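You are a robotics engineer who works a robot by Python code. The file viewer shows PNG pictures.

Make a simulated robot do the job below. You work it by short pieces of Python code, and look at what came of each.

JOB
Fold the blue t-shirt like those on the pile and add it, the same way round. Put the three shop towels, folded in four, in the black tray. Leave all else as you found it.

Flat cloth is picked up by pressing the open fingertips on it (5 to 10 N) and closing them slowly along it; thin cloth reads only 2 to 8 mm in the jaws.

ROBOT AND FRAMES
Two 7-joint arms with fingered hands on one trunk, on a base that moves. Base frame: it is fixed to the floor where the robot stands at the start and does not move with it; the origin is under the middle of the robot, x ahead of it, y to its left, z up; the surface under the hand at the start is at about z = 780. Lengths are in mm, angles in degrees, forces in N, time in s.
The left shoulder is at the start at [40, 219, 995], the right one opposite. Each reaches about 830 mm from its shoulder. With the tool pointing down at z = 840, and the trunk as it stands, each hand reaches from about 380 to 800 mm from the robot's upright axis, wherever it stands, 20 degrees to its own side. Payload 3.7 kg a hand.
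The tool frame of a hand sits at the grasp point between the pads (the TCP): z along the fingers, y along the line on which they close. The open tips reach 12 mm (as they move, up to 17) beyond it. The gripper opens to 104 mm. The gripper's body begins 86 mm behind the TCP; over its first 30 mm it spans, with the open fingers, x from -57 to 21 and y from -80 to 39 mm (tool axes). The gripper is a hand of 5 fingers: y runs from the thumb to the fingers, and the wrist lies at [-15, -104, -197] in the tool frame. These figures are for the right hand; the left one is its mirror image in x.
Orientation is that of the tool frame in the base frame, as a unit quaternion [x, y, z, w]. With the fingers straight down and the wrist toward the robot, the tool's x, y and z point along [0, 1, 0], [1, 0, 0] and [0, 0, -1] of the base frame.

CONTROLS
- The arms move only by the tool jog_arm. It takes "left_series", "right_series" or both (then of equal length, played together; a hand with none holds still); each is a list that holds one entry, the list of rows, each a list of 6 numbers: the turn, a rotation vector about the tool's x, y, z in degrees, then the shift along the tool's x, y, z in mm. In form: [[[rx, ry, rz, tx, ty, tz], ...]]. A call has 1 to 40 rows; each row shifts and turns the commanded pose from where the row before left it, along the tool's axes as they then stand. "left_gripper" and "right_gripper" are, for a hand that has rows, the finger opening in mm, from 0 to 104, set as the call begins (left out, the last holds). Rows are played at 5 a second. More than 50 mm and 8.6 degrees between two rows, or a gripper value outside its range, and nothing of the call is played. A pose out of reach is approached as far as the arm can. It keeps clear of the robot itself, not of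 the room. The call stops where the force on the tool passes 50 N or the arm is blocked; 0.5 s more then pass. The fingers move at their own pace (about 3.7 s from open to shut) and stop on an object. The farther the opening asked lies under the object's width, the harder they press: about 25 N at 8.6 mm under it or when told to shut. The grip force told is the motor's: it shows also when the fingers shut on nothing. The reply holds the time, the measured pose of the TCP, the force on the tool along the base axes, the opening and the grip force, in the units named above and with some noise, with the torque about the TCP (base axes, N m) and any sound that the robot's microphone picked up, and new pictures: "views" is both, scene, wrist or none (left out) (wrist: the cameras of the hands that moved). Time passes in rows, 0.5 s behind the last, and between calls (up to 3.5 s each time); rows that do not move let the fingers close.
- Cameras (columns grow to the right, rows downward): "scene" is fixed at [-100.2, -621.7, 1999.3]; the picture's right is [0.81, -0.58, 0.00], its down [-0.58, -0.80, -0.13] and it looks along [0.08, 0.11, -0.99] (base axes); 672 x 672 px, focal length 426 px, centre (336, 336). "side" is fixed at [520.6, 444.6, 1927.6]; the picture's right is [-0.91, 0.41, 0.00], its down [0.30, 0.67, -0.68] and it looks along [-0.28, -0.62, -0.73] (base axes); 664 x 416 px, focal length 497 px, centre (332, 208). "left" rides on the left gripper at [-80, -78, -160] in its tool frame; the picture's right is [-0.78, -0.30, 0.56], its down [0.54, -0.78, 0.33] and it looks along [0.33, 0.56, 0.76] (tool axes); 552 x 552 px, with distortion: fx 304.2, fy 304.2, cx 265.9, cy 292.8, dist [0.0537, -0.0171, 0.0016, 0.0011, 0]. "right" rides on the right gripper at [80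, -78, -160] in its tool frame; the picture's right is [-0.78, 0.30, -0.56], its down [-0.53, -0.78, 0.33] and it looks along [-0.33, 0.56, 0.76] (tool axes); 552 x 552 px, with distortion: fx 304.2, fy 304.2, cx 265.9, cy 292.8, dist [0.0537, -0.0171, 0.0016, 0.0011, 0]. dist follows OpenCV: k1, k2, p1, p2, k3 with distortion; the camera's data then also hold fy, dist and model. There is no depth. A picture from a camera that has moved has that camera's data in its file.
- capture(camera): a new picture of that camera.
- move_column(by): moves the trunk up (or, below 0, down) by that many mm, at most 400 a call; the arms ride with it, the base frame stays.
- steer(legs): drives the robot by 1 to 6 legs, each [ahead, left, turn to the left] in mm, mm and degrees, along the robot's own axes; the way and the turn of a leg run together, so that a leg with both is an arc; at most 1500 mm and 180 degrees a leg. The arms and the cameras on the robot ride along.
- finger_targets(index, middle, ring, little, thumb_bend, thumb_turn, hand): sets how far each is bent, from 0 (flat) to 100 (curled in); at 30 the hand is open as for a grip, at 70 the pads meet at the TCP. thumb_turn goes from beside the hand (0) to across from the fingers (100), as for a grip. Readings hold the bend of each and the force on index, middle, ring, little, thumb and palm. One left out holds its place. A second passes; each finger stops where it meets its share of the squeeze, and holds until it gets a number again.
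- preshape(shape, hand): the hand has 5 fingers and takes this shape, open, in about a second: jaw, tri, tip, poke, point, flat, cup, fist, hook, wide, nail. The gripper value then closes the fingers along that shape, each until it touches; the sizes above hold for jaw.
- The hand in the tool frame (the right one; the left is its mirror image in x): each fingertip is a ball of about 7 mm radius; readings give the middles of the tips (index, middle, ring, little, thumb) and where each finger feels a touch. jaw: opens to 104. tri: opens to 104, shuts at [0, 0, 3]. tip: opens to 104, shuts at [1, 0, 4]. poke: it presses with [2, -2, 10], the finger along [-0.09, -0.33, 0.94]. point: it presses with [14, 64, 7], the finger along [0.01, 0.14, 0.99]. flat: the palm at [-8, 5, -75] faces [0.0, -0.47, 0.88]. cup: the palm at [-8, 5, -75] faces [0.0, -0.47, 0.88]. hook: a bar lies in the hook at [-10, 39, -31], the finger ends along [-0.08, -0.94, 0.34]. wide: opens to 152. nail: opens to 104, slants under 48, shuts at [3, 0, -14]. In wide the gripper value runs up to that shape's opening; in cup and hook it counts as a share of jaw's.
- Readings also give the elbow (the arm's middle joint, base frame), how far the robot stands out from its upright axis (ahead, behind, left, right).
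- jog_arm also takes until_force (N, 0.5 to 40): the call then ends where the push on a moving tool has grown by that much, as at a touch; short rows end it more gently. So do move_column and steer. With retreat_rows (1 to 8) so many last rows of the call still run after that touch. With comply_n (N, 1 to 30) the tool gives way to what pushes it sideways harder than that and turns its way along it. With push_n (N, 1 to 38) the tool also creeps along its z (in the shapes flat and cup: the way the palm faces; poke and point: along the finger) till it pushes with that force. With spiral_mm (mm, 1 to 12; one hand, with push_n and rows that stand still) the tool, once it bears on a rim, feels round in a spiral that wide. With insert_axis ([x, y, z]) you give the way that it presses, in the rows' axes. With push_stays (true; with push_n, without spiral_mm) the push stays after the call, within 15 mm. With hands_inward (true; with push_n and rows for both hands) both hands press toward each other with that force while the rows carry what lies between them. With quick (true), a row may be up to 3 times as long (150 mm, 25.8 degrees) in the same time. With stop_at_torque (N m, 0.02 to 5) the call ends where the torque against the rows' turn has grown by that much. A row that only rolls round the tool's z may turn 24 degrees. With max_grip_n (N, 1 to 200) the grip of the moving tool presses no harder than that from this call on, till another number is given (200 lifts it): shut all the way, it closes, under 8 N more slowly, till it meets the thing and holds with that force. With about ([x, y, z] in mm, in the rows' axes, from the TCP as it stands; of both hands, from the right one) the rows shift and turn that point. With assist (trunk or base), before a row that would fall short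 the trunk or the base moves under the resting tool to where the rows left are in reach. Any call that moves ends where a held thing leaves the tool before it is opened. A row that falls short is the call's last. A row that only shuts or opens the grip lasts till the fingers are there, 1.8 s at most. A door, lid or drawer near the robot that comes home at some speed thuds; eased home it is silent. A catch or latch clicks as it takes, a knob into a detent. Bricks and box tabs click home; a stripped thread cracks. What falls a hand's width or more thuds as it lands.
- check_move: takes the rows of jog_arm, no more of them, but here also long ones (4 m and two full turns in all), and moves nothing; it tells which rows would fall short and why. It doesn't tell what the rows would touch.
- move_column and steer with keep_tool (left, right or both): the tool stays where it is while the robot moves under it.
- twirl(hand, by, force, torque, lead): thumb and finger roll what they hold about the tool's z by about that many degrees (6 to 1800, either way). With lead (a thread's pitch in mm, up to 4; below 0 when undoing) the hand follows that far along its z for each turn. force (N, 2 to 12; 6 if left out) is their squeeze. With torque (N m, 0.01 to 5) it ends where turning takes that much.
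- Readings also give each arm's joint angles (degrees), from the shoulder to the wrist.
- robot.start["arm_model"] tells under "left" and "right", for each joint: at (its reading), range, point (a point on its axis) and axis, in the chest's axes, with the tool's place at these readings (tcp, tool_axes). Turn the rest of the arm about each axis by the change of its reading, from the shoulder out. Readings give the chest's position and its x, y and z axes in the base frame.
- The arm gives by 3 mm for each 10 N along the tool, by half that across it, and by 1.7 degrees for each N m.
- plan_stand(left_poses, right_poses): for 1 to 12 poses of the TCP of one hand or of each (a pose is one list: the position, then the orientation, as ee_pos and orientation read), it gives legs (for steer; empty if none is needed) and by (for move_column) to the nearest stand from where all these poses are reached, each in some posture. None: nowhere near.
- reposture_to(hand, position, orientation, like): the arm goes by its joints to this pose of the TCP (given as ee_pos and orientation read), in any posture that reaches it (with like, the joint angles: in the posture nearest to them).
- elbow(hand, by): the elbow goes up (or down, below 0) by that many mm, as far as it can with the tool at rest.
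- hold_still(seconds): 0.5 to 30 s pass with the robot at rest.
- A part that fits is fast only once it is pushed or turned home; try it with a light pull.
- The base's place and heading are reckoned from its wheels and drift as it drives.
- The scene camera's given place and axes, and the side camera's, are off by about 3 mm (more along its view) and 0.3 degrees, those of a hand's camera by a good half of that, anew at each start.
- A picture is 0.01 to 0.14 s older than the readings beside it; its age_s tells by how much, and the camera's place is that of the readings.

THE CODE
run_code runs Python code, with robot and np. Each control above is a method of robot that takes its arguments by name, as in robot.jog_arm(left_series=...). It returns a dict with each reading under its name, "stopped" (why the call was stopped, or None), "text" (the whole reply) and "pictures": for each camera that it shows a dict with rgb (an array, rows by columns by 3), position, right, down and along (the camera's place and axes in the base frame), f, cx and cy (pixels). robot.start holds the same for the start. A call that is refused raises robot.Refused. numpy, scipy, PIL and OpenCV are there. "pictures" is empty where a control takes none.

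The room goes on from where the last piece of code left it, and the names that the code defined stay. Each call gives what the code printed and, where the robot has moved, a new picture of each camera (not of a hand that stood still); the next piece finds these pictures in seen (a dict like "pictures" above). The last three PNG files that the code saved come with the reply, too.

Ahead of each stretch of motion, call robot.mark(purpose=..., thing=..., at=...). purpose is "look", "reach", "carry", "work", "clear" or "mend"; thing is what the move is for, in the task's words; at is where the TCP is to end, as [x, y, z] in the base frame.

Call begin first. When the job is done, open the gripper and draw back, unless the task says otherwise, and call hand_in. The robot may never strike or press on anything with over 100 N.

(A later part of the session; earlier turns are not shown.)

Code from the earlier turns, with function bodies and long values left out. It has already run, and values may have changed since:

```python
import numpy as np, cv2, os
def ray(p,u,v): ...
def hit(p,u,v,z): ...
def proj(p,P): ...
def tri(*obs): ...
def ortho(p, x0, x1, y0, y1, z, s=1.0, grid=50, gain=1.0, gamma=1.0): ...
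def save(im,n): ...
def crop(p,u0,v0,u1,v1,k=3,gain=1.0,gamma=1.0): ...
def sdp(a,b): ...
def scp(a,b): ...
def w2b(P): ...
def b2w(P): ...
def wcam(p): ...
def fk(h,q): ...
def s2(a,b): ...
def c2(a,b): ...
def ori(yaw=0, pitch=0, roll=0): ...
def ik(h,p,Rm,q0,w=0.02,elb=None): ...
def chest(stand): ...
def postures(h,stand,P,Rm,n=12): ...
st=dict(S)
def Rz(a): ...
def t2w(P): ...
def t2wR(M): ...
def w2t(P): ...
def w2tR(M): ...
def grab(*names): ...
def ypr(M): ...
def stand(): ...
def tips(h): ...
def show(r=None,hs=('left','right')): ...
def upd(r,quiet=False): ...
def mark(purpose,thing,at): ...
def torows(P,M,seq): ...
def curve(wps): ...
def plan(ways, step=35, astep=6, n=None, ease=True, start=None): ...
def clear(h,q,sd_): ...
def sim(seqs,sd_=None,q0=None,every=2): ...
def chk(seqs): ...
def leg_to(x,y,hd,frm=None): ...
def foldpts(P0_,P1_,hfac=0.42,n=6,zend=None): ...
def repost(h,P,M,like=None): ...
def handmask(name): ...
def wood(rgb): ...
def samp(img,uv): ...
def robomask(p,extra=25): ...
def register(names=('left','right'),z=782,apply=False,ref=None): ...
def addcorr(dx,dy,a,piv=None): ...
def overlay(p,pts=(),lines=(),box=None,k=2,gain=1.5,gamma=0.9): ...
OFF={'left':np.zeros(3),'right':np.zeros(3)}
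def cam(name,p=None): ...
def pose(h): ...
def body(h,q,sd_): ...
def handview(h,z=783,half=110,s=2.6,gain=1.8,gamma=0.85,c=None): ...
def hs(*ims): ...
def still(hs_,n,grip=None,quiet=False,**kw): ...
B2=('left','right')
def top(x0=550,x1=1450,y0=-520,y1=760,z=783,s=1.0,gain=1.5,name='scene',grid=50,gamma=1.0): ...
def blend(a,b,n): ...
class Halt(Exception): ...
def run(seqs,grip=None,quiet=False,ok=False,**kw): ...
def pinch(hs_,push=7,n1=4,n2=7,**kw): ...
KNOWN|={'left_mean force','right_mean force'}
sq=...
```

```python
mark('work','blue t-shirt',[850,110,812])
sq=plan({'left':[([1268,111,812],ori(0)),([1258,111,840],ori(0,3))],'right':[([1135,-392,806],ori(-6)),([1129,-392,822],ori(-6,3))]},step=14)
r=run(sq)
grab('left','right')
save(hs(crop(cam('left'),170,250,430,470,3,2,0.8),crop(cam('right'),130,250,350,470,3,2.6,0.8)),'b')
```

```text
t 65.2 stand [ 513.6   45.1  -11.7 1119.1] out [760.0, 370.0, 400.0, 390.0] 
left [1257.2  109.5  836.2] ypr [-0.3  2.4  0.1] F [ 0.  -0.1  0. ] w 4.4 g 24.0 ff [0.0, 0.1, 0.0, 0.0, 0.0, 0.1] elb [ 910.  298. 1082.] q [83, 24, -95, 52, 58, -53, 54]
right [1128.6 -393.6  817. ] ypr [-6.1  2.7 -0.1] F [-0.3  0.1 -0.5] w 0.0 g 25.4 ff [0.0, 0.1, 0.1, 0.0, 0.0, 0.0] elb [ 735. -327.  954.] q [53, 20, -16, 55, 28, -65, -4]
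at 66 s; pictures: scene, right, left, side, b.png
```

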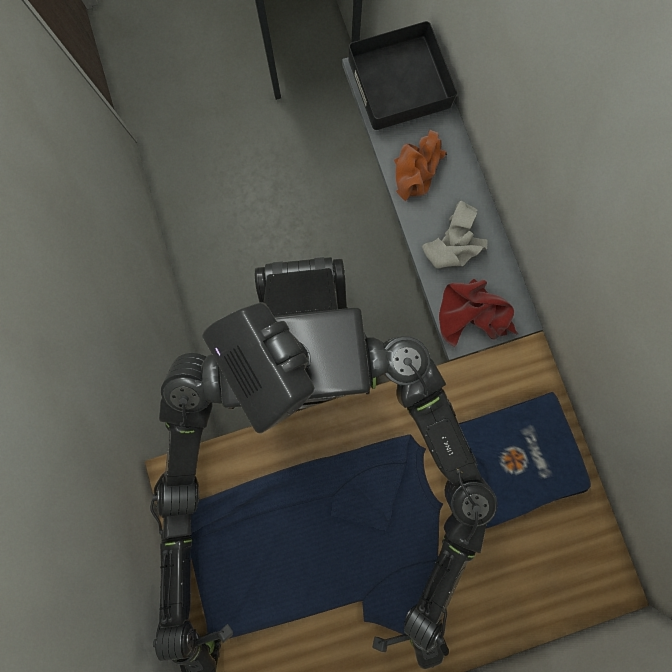

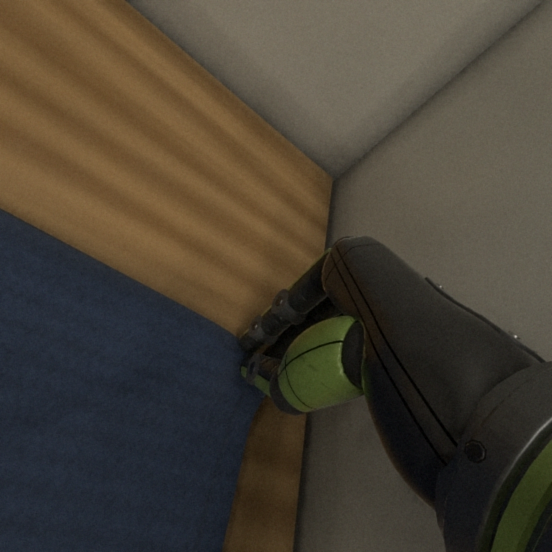

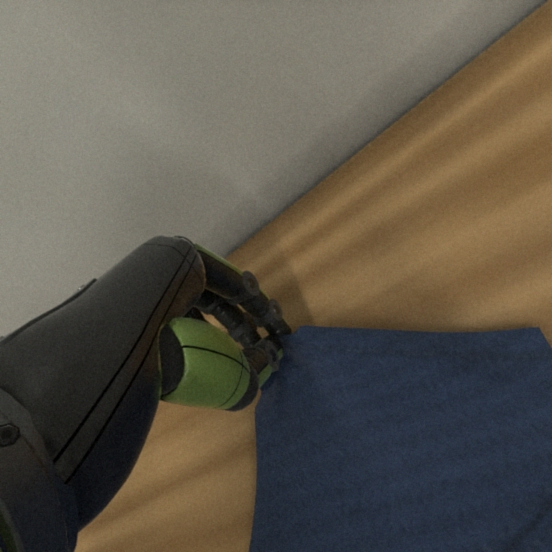

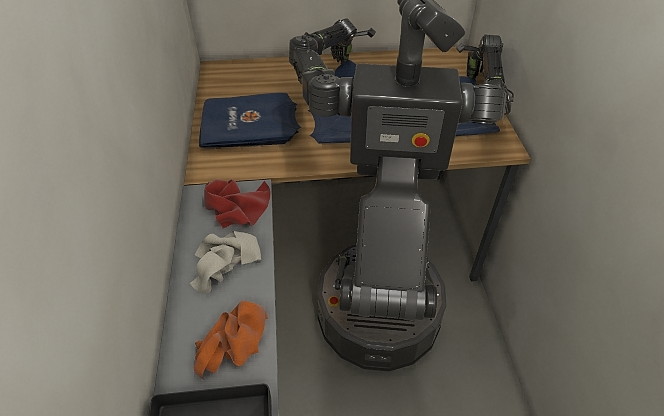

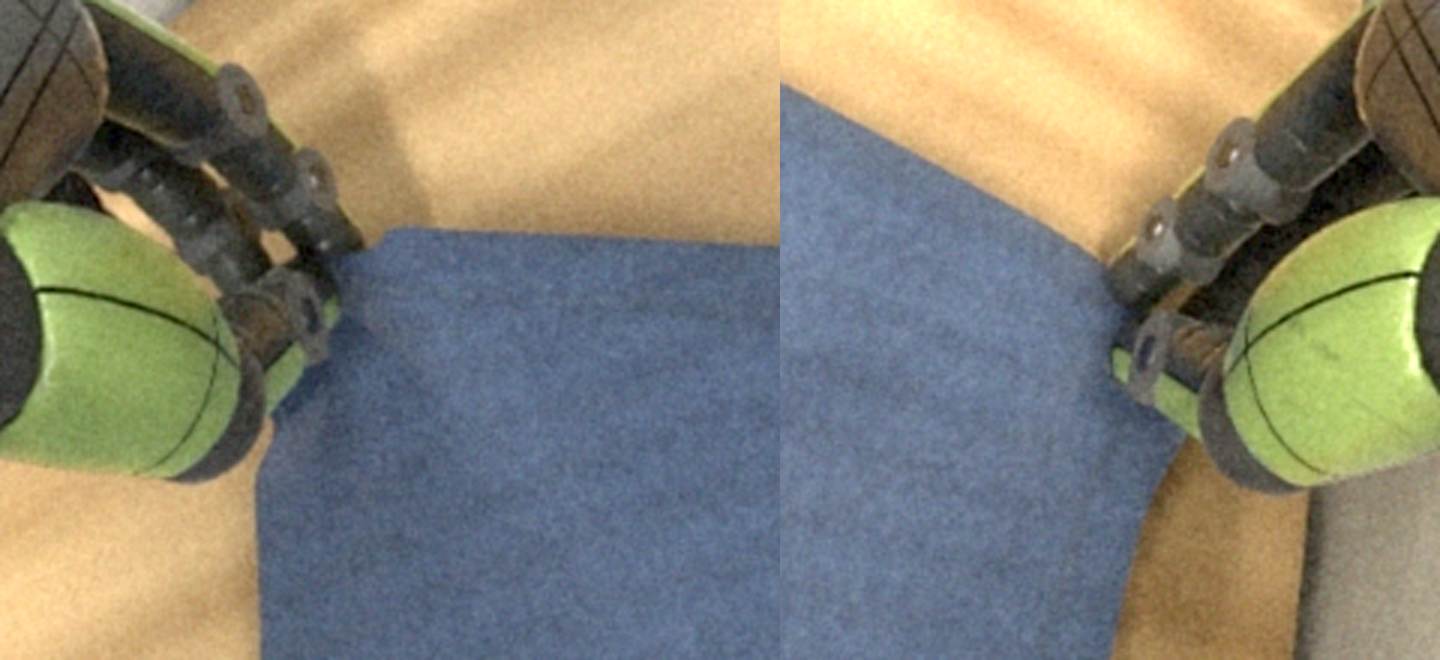

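```python
s1=plan({'left':[([1205,110,915],ori(0,6)),([1112,110,968],ori(0,10))],'right':[([1118,-392,835],ori(-6,6)),([1103,-391,848],ori(-6,10))]},step=26)
q=sim(s1)
sB=stand()-[100,0,0,0]
st2={h:(s1[h][-1][0]-[100,0,0],s1[h][-1][1]) for h in B2}
s2_=plan({'left':[([915,110,905],ori(-5,16)),([852,110,815],ori(-8,20))],'right':[([986,-391,832],ori(-8,16)),([974,-391,808],ori(-8,20))]},step=24,start=st2)
sim(s2_,sB,q)
chk(s1)
run(s1,quiet=True)
r=upd(robot.steer(legs=[leg_to(*sB[:3])]))
```

```text
sim left 10 rows; clearance (115, 'lf-Fwall', 0) ikerr 0.0 q [ 96.  43. -93. 106.  48. -79.  79.] elb [ 877.  402. 1144.]
sim right 10 rows; clearance (6, 'lf-Rwall', 0) ikerr 0.0 q [ 44.  25. -12.  73.  30. -66.  -2.] elb [ 693. -345.  925.]
sim left 12 rows; clearance (80, 'palm-table', 11) ikerr 0.0 q [  73.   47. -111.  136.    1.  -90.  106.] elb [ 756.  423. 1044.]
sim right 12 rows; clearance (8, 'lf-Rwall', 0) ikerr 0.0 q [ 28.  26.  -8.  85.  27. -53.   1.] elb [ 529. -340.  876.]
check: every row is in reach
t 75.3 stand [ 411.9   45.3  -11.7 1118.4] out [700.0, 370.0, 490.0, 410.0] 
left [1010.3  108.5  967.7] ypr [ 0.3 10.1 -0.2] F [ 0.1 -0.4 -0.2] w 4.4 g 25.4 ff [0.0, 0.0, 0.1, 0.1, 0.0, 0.1] elb [ 775.  401. 1149.] q [98, 43, -95, 107, 49, -78, 81]
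right [1000.9 -393.   847.1] ypr [-6.1 10.2  0. ] F [-0.4  0.3 -0.9] w 0.0 g 25.2 ff [0.0, 0.0, 0.0, 0.0, 0.1, 0.0] elb [ 594. -344.  922.] q [44, 24, -13, 74, 29, -66, 0]
at 76 s; pictures: scene, right, left, side
```

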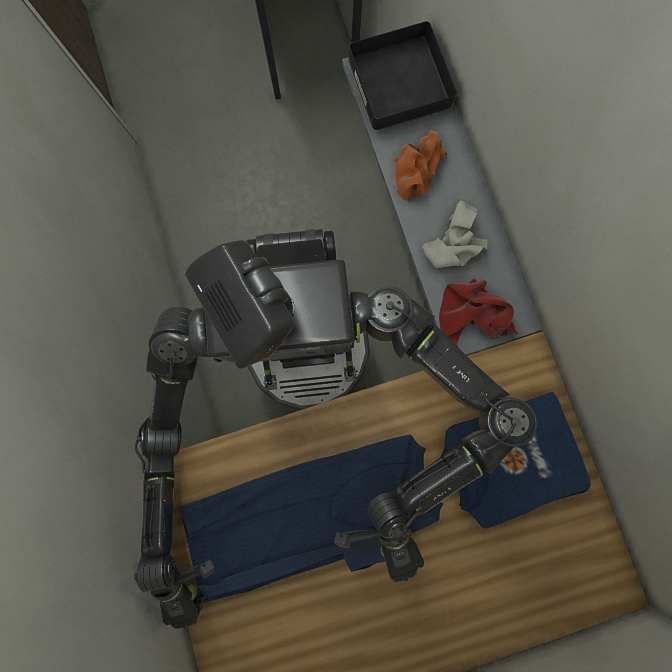

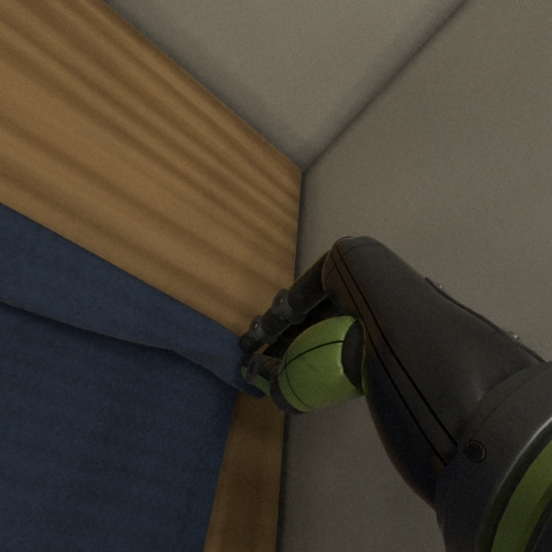

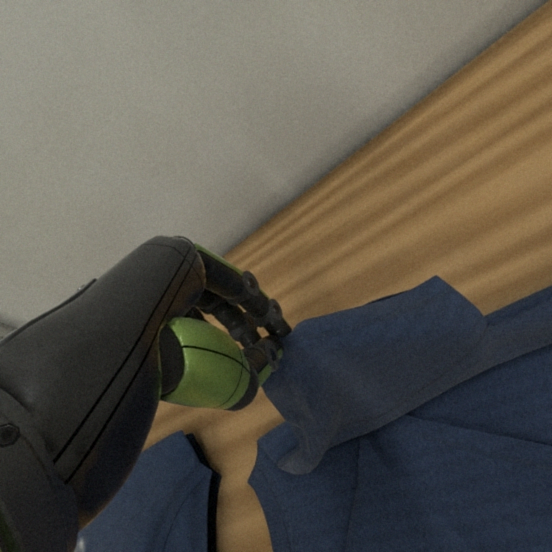

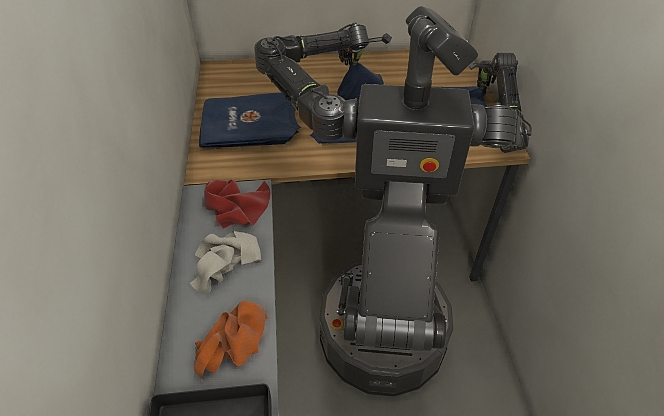

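```python
sq=plan({'left':[([915,110,905],ori(-5,16)),([856,110,816],ori(-8,20))],'right':[([986,-391,832],ori(-8,16)),([976,-391,809],ori(-8,20))]},step=22)
chk(sq);run(sq)
save(top(640,1200,-480,420,s=1.3,gain=1.9),'a')
```

```text
check: every row is in reach
t 82.9 stand [ 412.    45.4  -11.7 1118.9] out [670.0, 370.0, 510.0, 420.0] 
left [854.8 109.3 816.1] ypr [-8.2 20.  -0. ] F [0.8 0.2 0.1] w 4.4 g 24.8 ff [0.1, 0.0, 0.1, 0.0, 0.0, 0.0] elb [ 757.  420. 1053.] q [75, 47, -113, 136, 2, -89, 107]
right [ 975.9 -391.1  809.1] ypr [-7.9 20.2  0.2] F [-0.6  0.1  0.1] w 0.0 g 24.5 ff [0.0, 0.0, 0.1, 0.0, 0.0, 0.0] elb [ 535. -338.  877.] q [29, 25, -9, 84, 26, -53, 3]
at 83 s; pictures: scene, right, left, side, a.png
```

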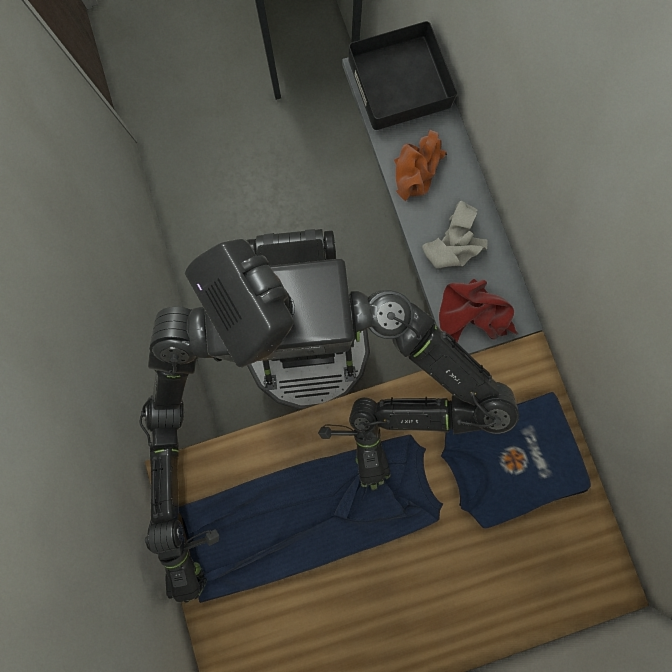

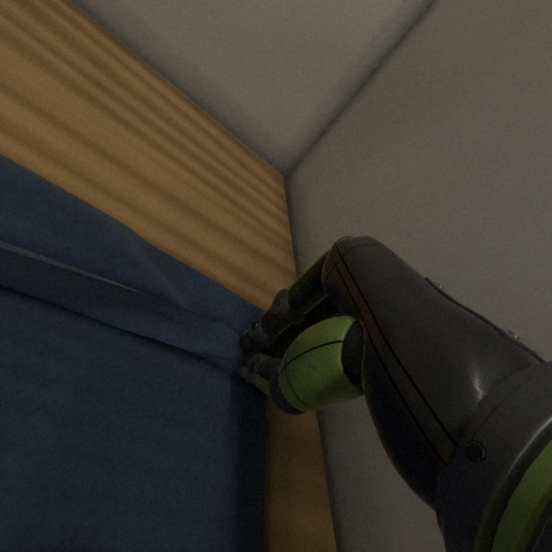

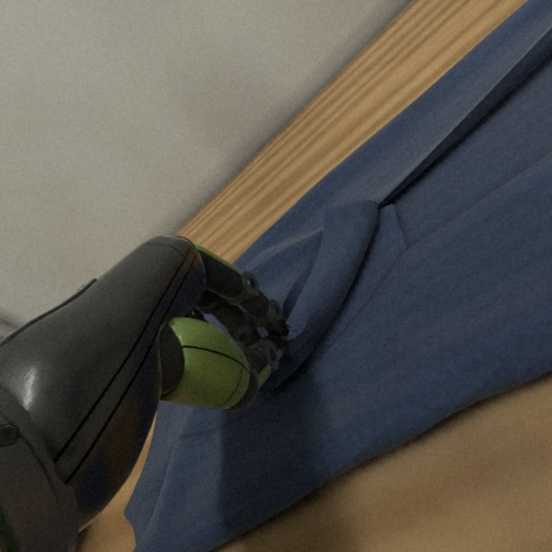

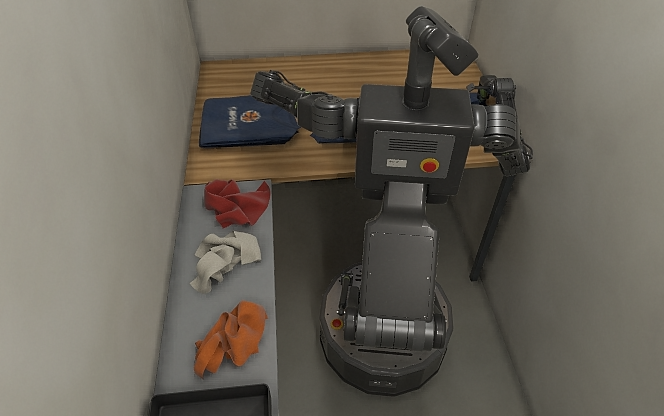

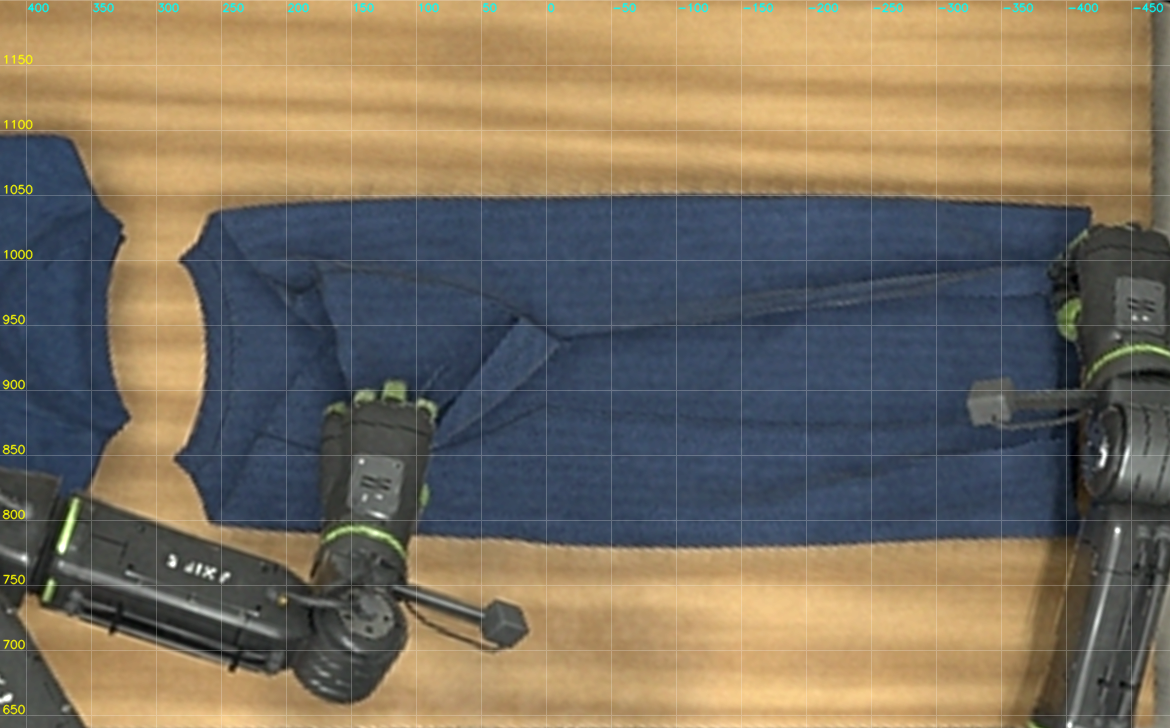

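```python
mark('clear','blue t-shirt',[810,100,835])
sq=plan({'left':[([846,103,810],ori(-8,12))],'right':[([972,-391,804],ori(-8,12))]},n=2,ease=False);run(sq,quiet=True)
a=plan({'left':[([834,102,810],ori(-8,0))],'right':[([960,-391,804],ori(-8,0))]},n=5,ease=False)
b=plan({'left':[([800,100,810],ori(-8,-5)),([795,100,850],ori(-8,-5))],'right':[([925,-390,804],ori(-8,-3)),([915,-380,845],ori(-8,-3))]},n=7,ease=False,start={h:a[h][-1] for h in a})
sq={h:a[h]+b[h] for h in a};sim(sq);chk(sq)
run(sq,{'left':28,'right':28})
save(top(640,1200,-480,420,s=1.3,gain=1.9),'a')
```

```text
sim left 12 rows; clearance (81, 'palm-table', 0) ikerr 0.0 q [  85.   45. -100.  138.   45.  -88.  100.] elb [ 770.  412. 1093.]
sim right 12 rows; clearance (7, 'lf-Rwall', 2) ikerr 0.0 q [ 38.  30. -11.  88.  32. -86.   6.] elb [ 559. -363.  914.]
check: every row is in reach
t 88.2 stand [ 412.    45.4  -11.7 1117.8] out [640.0, 370.0, 500.0, 440.0] 
left [795.  100.3 850.2] ypr [-8.2 -4.8 -0.2] F [-0.1  0.2  0. ] w 27.0 g 0.1 ff [0.0, 0.0, 0.0, 0.0, 0.0, 0.0] elb [ 770.  411. 1097.] q [86, 46, -101, 139, 45, -88, 100]
right [ 915.1 -380.5  845.2] ypr [-8.2 -3.2 -0. ] F [-0.3  0.2 -0.4] w 28.9 g 0.1 ff [0.0, 0.0, 0.1, 0.0, 0.1, 0.1] elb [ 566. -360.  912.] q [39, 28, -12, 88, 31, -88, 7]
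at 88 s; pictures: scene, right, left, side, a.png
```

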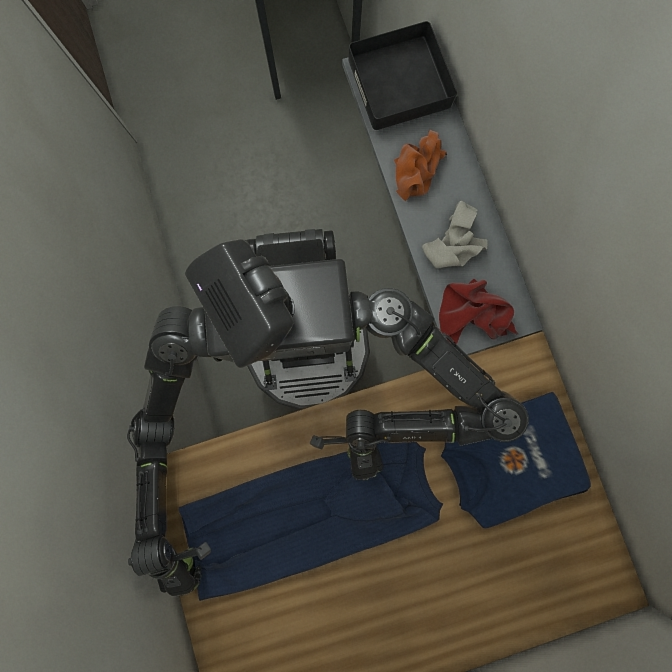

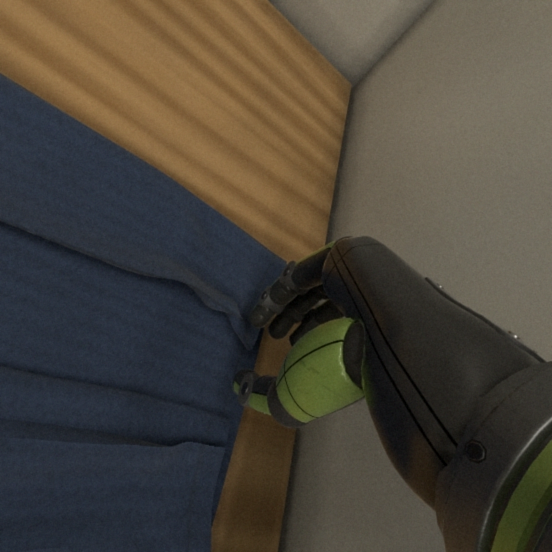

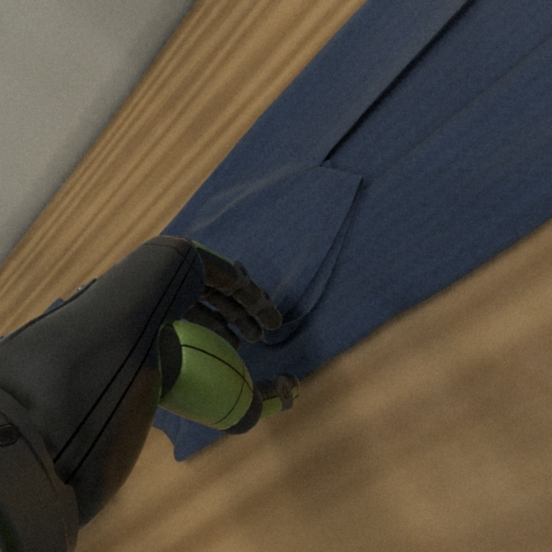

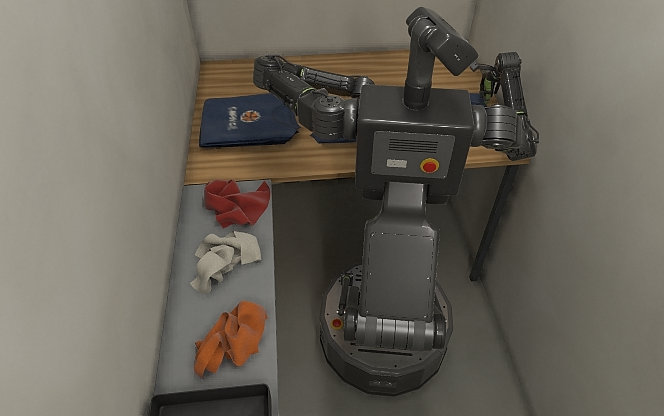

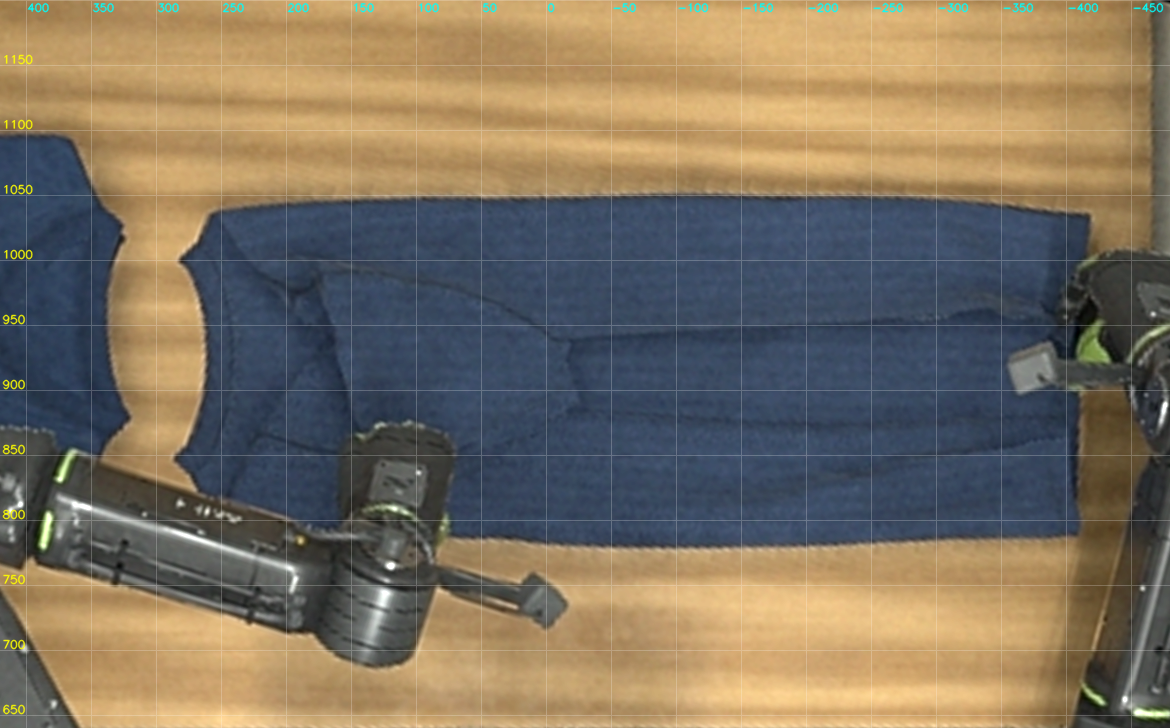

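```python
def spheres(h,q,sd_):
    B=body(h,q,sd_);d={n:x for n,x,r in B};out=[(n,x,r) for n,x,r in B]
    for a,b,r,nm in((d['sh'],B[1][1],52,'up'),(B[2][1],d['wr'],46,'fore'),(d['wr'],d['palm'],42,'hand')):
        out+=[(nm,a+(b-a)*t,r) for t in(.25,.5,.75)]
    return out
def selfclear(ql,qr,sd_):
    A=spheres('left',ql,sd_);Bs=spheres('right',qr,sd_);c,C=chest(sd_)
    best=min((round(np.linalg.norm(x-y)-r-s),'L'+n+'-R'+m) for n,x,r in A for m,y,s in Bs)
    for tag,L in(('L',A),('R',Bs)):
        for n,x,r in L:
            if n in('sh','up'): continue
            p=C.T@(x-c)
            for lo,hi,nm in(([-70,-140,-160],[100,140,75],'chest'),([-80,-100,75],[130,100,400],'head')):
                d=np.linalg.norm(np.maximum(0,np.maximum(np.array(lo)-p,p-np.array(hi))))-r
                if d<best[0]: best=(round(d),tag+n+'-'+nm)
    return best
def sim(seqs,sd_=None,q0=None,every=2,stands=None):
    sd_=stand() if sd_ is None else np.array(sd_,float)
    q={h:np.array(st[h+'_joint angles'] if q0 is None or h not in q0 else q0[h],float) for h in B2}
    n=len(next(iter(seqs.values())));worst={h:(1e9,) for h in seqs};me={h:0 for h in seqs};ws=(1e9,)
    for i in range(n):
        if i%every and i<n-1: continue
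        s_=sd_ if stands is None else stands[i];c,C=chest(s_)
        for h,seq in seqs.items():
            P,M=seq[i];q[h],e=ik(h,C.T@(P-OFF[h]-c),C.T@M,q[h]);me[h]=max(me[h],e);cl=clear(h,q[h],s_)
            if cl[0]<worst[h][0]: worst[h]=cl+(i,)
        sc_=selfclear(q['left'],q['right'],s_)
        if sc_[0]<ws[0]: ws=sc_+(i,)
    for h in seqs: print('sim',h,n,'rows',worst[h],'ikerr',round(me[h],1),'q',q[h].round(0).astype(int).tolist(),'elb',(C@fk(h,q[h])[2][3]+c).round(0))
    print('   self',ws);return q
def carry_pose(P,M,frm,to):
    c0,C0=chest(frm);c1,C1_=chest(to);T=C1_@C0.T
    return T@(np.asarray(P,float)-c0)+c1,T@M
def simkeep(poses,frm,to,q0,n=8):
    ss=[np.array(frm)+(np.array(to)-np.array(frm))*(k+1)/n for k in range(n)]
    return sim({h:[poses[h]]*n for h in poses},q0=q0,every=1,stands=ss)
zc=stand()[3]
C1=np.array([440,10,-42,zc]);C2=np.array([435,90,-5,zc])
gl,gr=np.array([1023,-398,797.]),np.array([800,-388,797.]);Ml,Mr=ori(-35),ori(-10)
pre={'left':carry_pose(gl+[0,30,60],Ml,C1,stand()),'right':carry_pose(gr+[0,30,60],Mr,C1,stand())}
print(pre['left'][0],pre['right'][0])
s0=plan({h:[pre[h]] for h in B2});q=sim(s0)
s1=plan({'left':[(gl,Ml)],'right':[(gr,Mr)]},start={'left':(gl+[0,30,60],Ml),'right':(gr+[0,30,60],Mr)});q=sim(s1,C1,q)
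al,ar=np.array([1026,-75,1095.]),np.array([800,-70,1090.])
s2=plan({'left':[(al,ori(-25))],'right':[(ar,ori(-5))]},start={'left':(gl,Ml),'right':(gr,Mr)});q=sim(s2,C1,q)
q=simkeep({'left':(al,ori(-25)),'right':(ar,ori(-5))},C1,C2,q)
s3=plan({'left':[([1026,243,815],ori(-15,0,-10))],'right':[([805,238,815],ori(10,0,-10))]},start={'left':(al,ori(-25)),'right':(ar,ori(-5))});q=sim(s3,C2,q)
```

```text
[1106.04901221   13.5112915   857.        ] [908.52094446 -90.4678528  857.        ]
sim left 12 rows (125, 'palm-table', 0) ikerr 0.0 q [86, 16, -95, 57, 59, -60, 59] elb [ 812.  256. 1092.]
sim right 12 rows (27, 'elb-Rwall', 0) ikerr 0.0 q [40, 8, -32, 100, 26, -91, 9] elb [ 612. -251.  888.]
   self (66, 'Lcam-Rpalm', 10)
sim left 4 rows (28, 'cam-Rwall', 3) ikerr 0.0 q [79, 5, -96, 38, 59, -52, 54] elb [ 854.  -55. 1057.]
sim right 4 rows (18, 'lf-Rwall', 3) ikerr 0.0 q [35, 11, -32, 95, 26, -81, 5] elb [ 435. -344.  872.]
   self (70, 'Lcam-Rpalm', 0)
sim left 16 rows (38, 'cam-Rwall', 0) ikerr 0.0 q [112, 63, -85, 106, 75, -92, 57] elb [ 911.  252. 1181.]
sim right 16 rows (28, 'lf-Rwall', 0) ikerr 0.0 q [86, -19, -54, 99, 51, -114, 59] elb [ 623. -286. 1108.]
   self (57, 'Rwr-head', 15)
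sim left 8 rows (274, 'sh-table', 0) ikerr 0.0 q [107, -8, -83, 46, 78, -75, 36] elb [ 784.  219. 1212.]
sim right 8 rows (65, 'elb-Rwall', 7) ikerr 0.0 q [96, 37, -57, 128, 78, -114, 81] elb [ 698. -331. 1159.]
   self (71, 'Rwr-head', 0)
sim left 15 rows (84, 'palm-table', 14) ikerr 0.0 q [77, 49, -92, 91, 64, -43, 45] elb [ 730.  514. 1068.]
sim right 15 rows (73, 'elb-Rwall', 0) ikerr 0.0 q [76, -18, -100, 89, 41, -95, 90] elb [ 752.  -40. 1046.]
   self (76, 'Rwr-head', 4)
at 88 s; pictures: none, as the robot has not moved
```

```python
mark('reach','blue t-shirt',[1023,-398,797])
s0=plan({'left':[([900,70,872],ori(-3)),pre['left']],'right':[([912,-290,865],ori(0)),pre['right']]},step=38)
chk(s0);run(s0,{'left':30,'right':30},quiet=True)
print(clear('right',st['right_joint angles'],C1))
assert clear('right',st['right_joint angles'],C1)[0]>15
r=upd(robot.steer(legs=[leg_to(*C1[:3])]))
grab('left','right','scene');register()
save(hs(handview('left',786,110,c=[990,-360],gain=2.4),handview('right',786,110,c=[820,-360],gain=2.8)),'c')
```

```text
check: every row is in reach
(11, 'elb-Rwall')
Traceback (most recent call last):
  File "code35", line 6, in <module>
    assert clear('right',st['right_joint angles'],C1)[0]>15
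           ^^^^^^^^^^^^^^^^^^^^^^^^^^^^^^^^^^^^^^^^^^^^^^^^
AssertionError
at 91 s; pictures: scene, right, left, side
```

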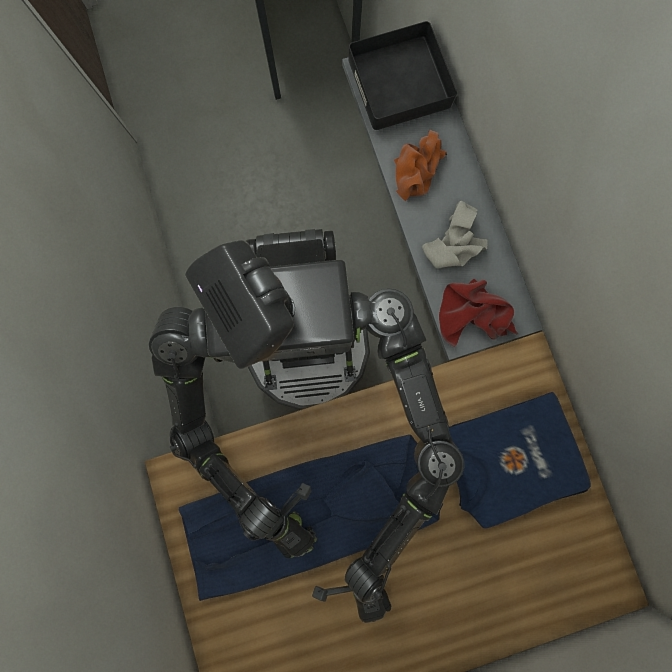

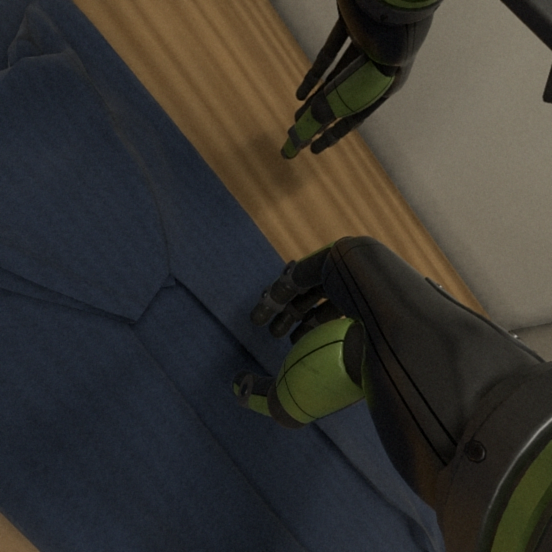

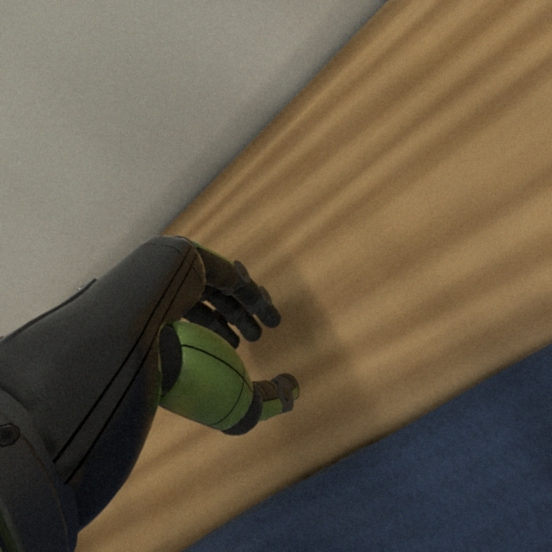

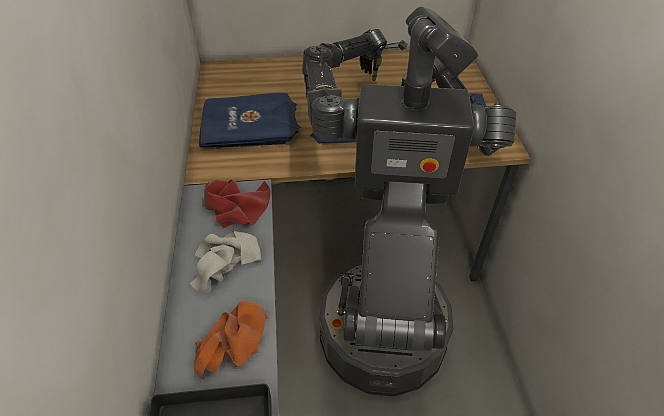

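```python
upd(robot.elbow(hand='right',by=-30))
print(clear('right',st['right_joint angles'],C1))
assert clear('right',st['right_joint angles'],C1)[0]>15
r=upd(robot.steer(legs=[leg_to(*C1[:3])]))
grab('left','right','scene');register()
save(hs(handview('left',786,110,c=[990,-360],gain=2.4),handview('right',786,110,c=[820,-360],gain=2.8)),'c')
```

```text
t 91.9 stand [ 412.    45.4  -11.7 1118.3] out [740.0, 370.0, 360.0, 280.0] 
left [1106.4   14.3  855.3] ypr [-4.5 -0.2  0.1] F [-0.1 -0.1  0.3] w 28.9 g 0.0 ff [0.0, 0.0, 0.0, 0.0, 0.0, 0.0] elb [ 814.  258. 1095.] q [86, 17, -96, 58, 59, -60, 60]
right [908.5 -90.1 857. ] ypr [20.2  0.2  0.1] F [-0.4  0.1 -0.3] w 30.3 g 0.1 ff [0.1, 0.0, 0.0, 0.0, 0.0, 0.1] elb [ 605. -218.  874.] q [36, 2, -26, 101, 20, -95, 3]
(48, 'lf-Rwall')
t 94.2 stand [ 442.2   10.2  -42.1 1118.5] out [740.0, 370.0, 360.0, 280.0] 
left [1023.4 -370.1  855.4] ypr [-35.   -0.2   0.2] F [-0.   0.1  0.3] w 28.9 g 0.0 ff [0.1, 0.0, 0.0, 0.0, 0.0, 0.0] elb [ 895.  -11. 1095.] q [86, 17, -96, 58, 59, -60, 60]
right [ 804.4 -363.2  857. ] ypr [-10.4   0.2   0.1] F [-0.5  0.2 -0.4] w 30.3 g 0.1 ff [0.0, 0.0, 0.1, 0.1, 0.1, 0.1] elb [ 474. -317.  874.] q [36, 2, -26, 101, 20, -95, 3]
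left dx,dy,deg [-1.46 -5.3   0.42] cost 0.0022 -> 0.001 shift at hand [ 1.3 -1.1  0. ]
right dx,dy,deg [  2.42 -12.2   -0.36] cost 0.0067 -> 0.0041 shift at hand [  0.1 -14.5   0. ]
both dx,dy,deg [ 1.98  0.76 -0.32] cost 0.0089 -> 0.0078 shift at hand [-0.2 -1.9  0. ]
at 94 s; pictures: scene, right, left, side, c.png
```

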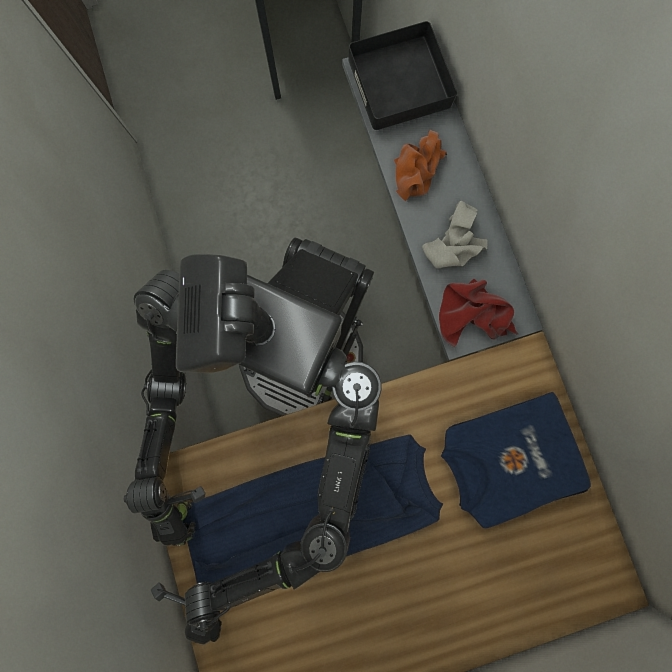

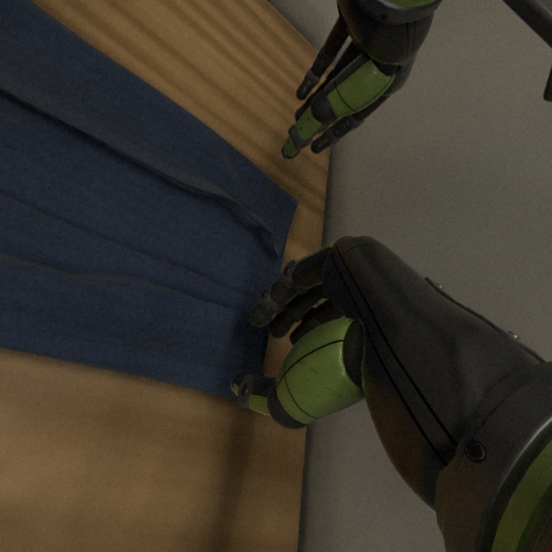

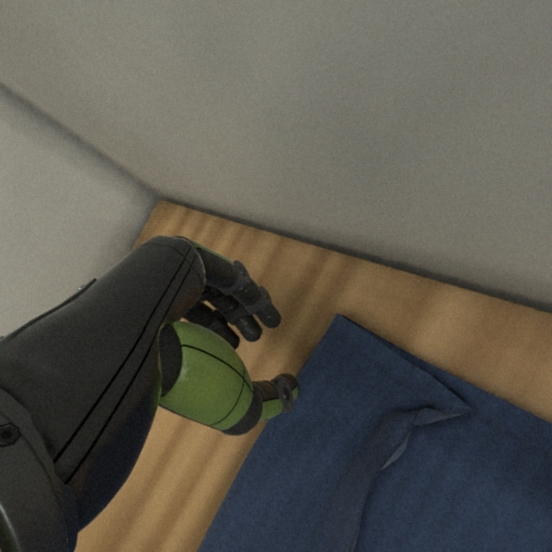

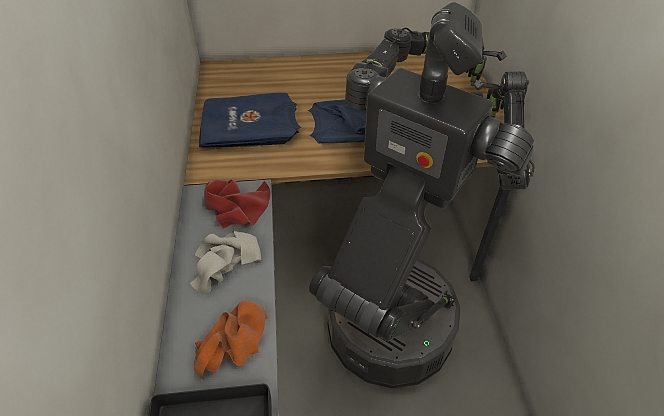

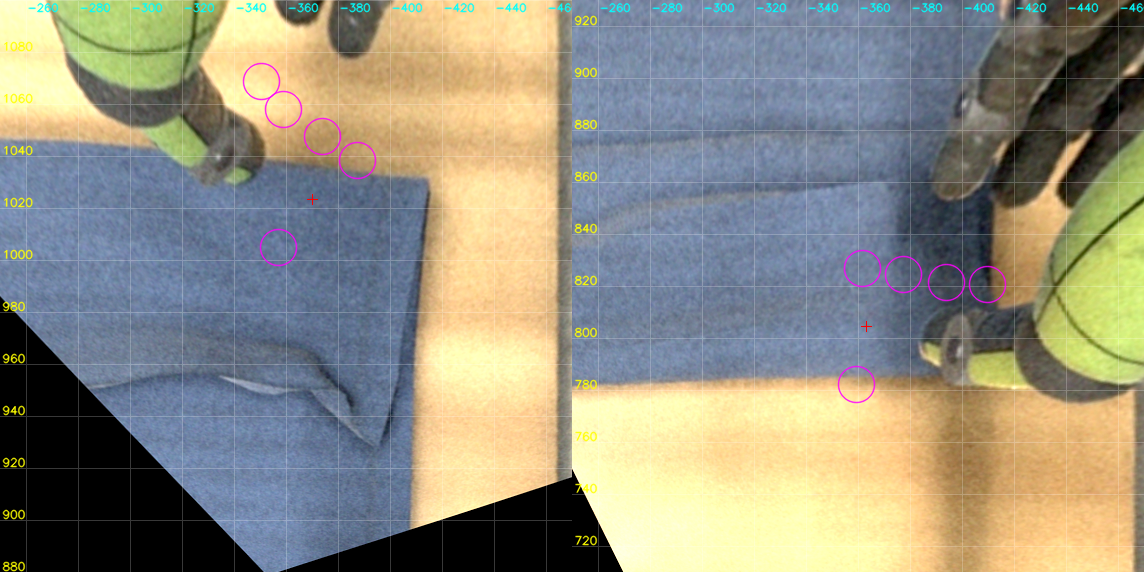

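```python
sq=plan({'left':[([1020,-392,822],ori(-31)),([1019,-395,803],ori(-30))],'right':[([801,-388,822],ori(-9)),([800,-391,803],ori(-8))]},step=22)
sim(sq);chk(sq);run(sq,quiet=True)
r=pinch(B2)
mark('work','blue t-shirt',[1020,243,815])
pl,pr=pose('left')[0],pose('right')[0]
sq=plan({'left':[(pl+[0,6,22],ori(-30)),(pl+[2,30,55],ori(-29))],'right':[(pr+[0,6,22],ori(-8)),(pr+[0,30,55],ori(-8))]},step=16)
r=run(sq)
```

```text
sim left 5 rows (22, 'cam-Rwall', 4) ikerr 0.0 q [80, 5, -97, 41, 57, -56, 62] elb [ 858.  -55. 1063.]
sim right 5 rows (16, 'lf-Rwall', 4) ikerr 0.0 q [33, 5, -24, 95, 23, -85, -4] elb [ 449. -318.  863.]
   self (66, 'Lcam-Rpalm', 0)
check: every row is in reach
t 100.8 stand [ 442.2   10.2  -42.1 1119.1] out [740.0, 370.0, 300.0, 350.0] 
left [1018.9 -394.9  792.7] ypr [-30.   -0.1  -0. ] F [-0.3  1.8  7.2] w 0.0 g 25.8 ff [0.0, 0.0, 0.0, 0.1, 0.1, 0.0] elb [ 859.  -55. 1058.] q [79, 6, -96, 41, 56, -55, 62]
right [ 800.5 -390.5  795.9] ypr [-7.9  0.3 -0.2] F [-0.8  1.8  7.1] w 0.0 g 25.0 ff [0.0, 0.1, 0.0, 0.0, 0.1, 0.0] elb [ 432. -355.  877.] q [36, 12, -34, 94, 29, -80, 4]
t 102.4 stand [ 442.2   10.2  -42.1 1118. ] out [720.0, 370.0, 360.0, 340.0] 
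left [1021.5 -364.6  843.9] ypr [-29.   -0.1  -0. ] F [-0.4 -0.2 -0.1] w 0.0 g 25.3 ff [0.0, 0.0, 0.0, 0.1, 0.0, 0.0] elb [ 894.  -13. 1087.] q [84, 16, -95, 59, 55, -63, 67]
right [ 799.9 -361.4  846.9] ypr [-8.  -0.1 -0.1] F [ 0.1  0.4 -0.2] w 0.0 g 25.7 ff [0.1, 0.1, 0.0, 0.0, 0.0, 0.1] elb [ 447. -369.  895.] q [41, 12, -38, 101, 31, -88, 12]
at 103 s; pictures: scene, right, left, side
```

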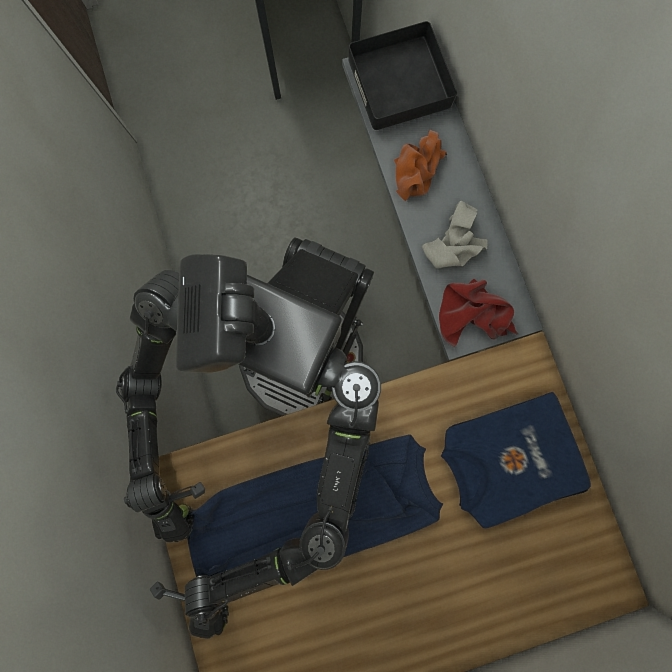

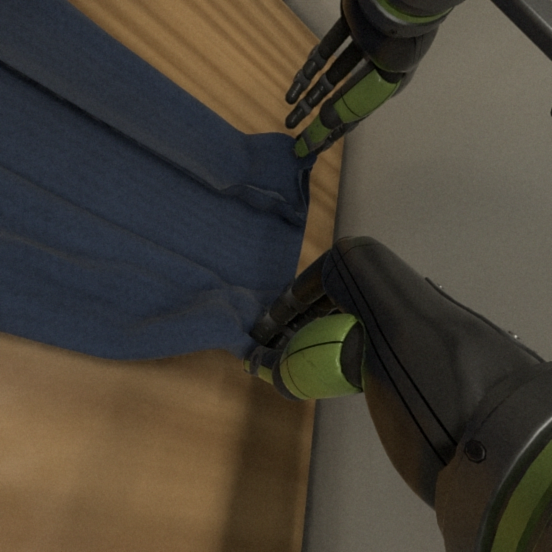

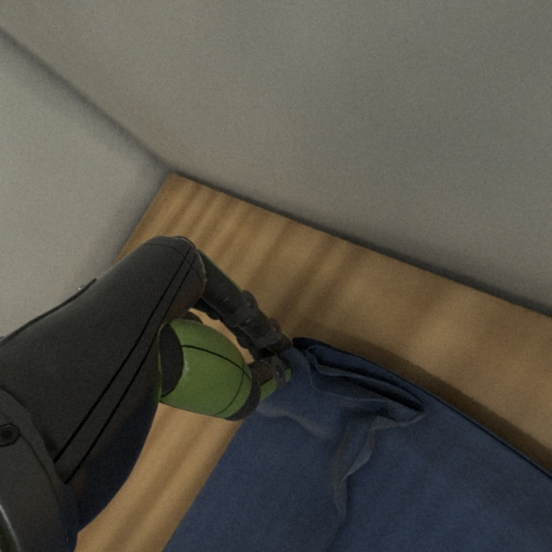

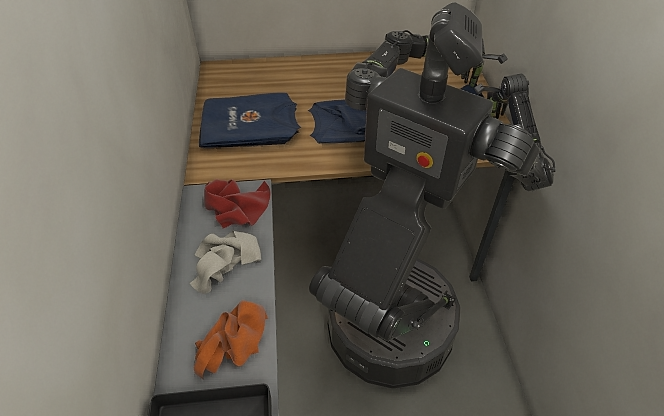

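```python
sq=plan({'left':[([1023,-348,880],ori(-28))],'right':[([800,-345,880],ori(-8))]},n=2,ease=False);run(sq,quiet=True)
print(clear('right',st['right_joint angles'],stand()))
s=stand();upd(robot.steer(legs=[leg_to(s[0]-2,s[1]+48,s[2])]))
sq=plan({'left':[([1025,-195,985],ori(-26))],'right':[([798,-192,985],ori(-6))]},step=30)
sim(sq);chk(sq);run(sq)
print(clear('right',st['right_joint angles'],stand()),selfclear(st['left_joint angles'],st['right_joint angles'],stand()))
```

```text
(5, 'elb-Rwall')
t 105.0 stand [ 444.8   58.3  -42.2 1118.5] out [710.0, 370.0, 380.0, 340.0] 
left [1021.  -299.3  879.6] ypr [-27.9   0.2   0.1] F [-0.3 -0.2  0.2] w 0.0 g 25.0 ff [0.0, 0.0, 0.0, 0.1, 0.0, 0.0] elb [ 903.   54. 1106.] q [88, 20, -94, 66, 56, -68, 69]
right [ 798.7 -296.8  879.5] ypr [-7.9 -0.2  0.2] F [-0.6 -0.2 -0.2] w 0.0 g 24.8 ff [0.1, 0.1, 0.0, 0.0, 0.0, 0.0] elb [ 459. -333.  914.] q [46, 13, -40, 104, 34, -92, 18]
sim left 7 rows (121, 'cam-Rwall', 0) ikerr 0.0 q [98, 38, -90, 89, 62, -81, 69] elb [ 936.  156. 1156.]
sim right 7 rows (53, 'elb-Rwall', 0) ikerr 0.0 q [57, -1, -42, 111, 35, -111, 30] elb [ 543. -301.  961.]
   self (72, 'Lcam-Rpalm', 0)
check: every row is in reach
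t 107.8 stand [ 444.8   58.1  -42.2 1118. ] out [650.0, 370.0, 470.0, 330.0] 
left [1025.6 -195.   984.9] ypr [-26.    0.2  -0.2] F [-0.2  0.2 -0.2] w 0.0 g 24.4 ff [0.0, 0.0, 0.1, 0.1, 0.1, 0.1] elb [ 931.  157. 1156.] q [98, 39, -90, 90, 62, -80, 69]
right [ 797.8 -192.4  984.8] ypr [-6.2 -0.3 -0.1] F [-0.1  0.1 -0.1] w 0.0 g 25.4 ff [0.1, 0.1, 0.0, 0.0, 0.0, 0.0] elb [ 518. -372. 1043.] q [74, 11, -61, 110, 53, -96, 47]
(26, 'elb-Rwall') (77, 'Lcam-Rpalm')
at 108 s; pictures: scene, right, left, side
```

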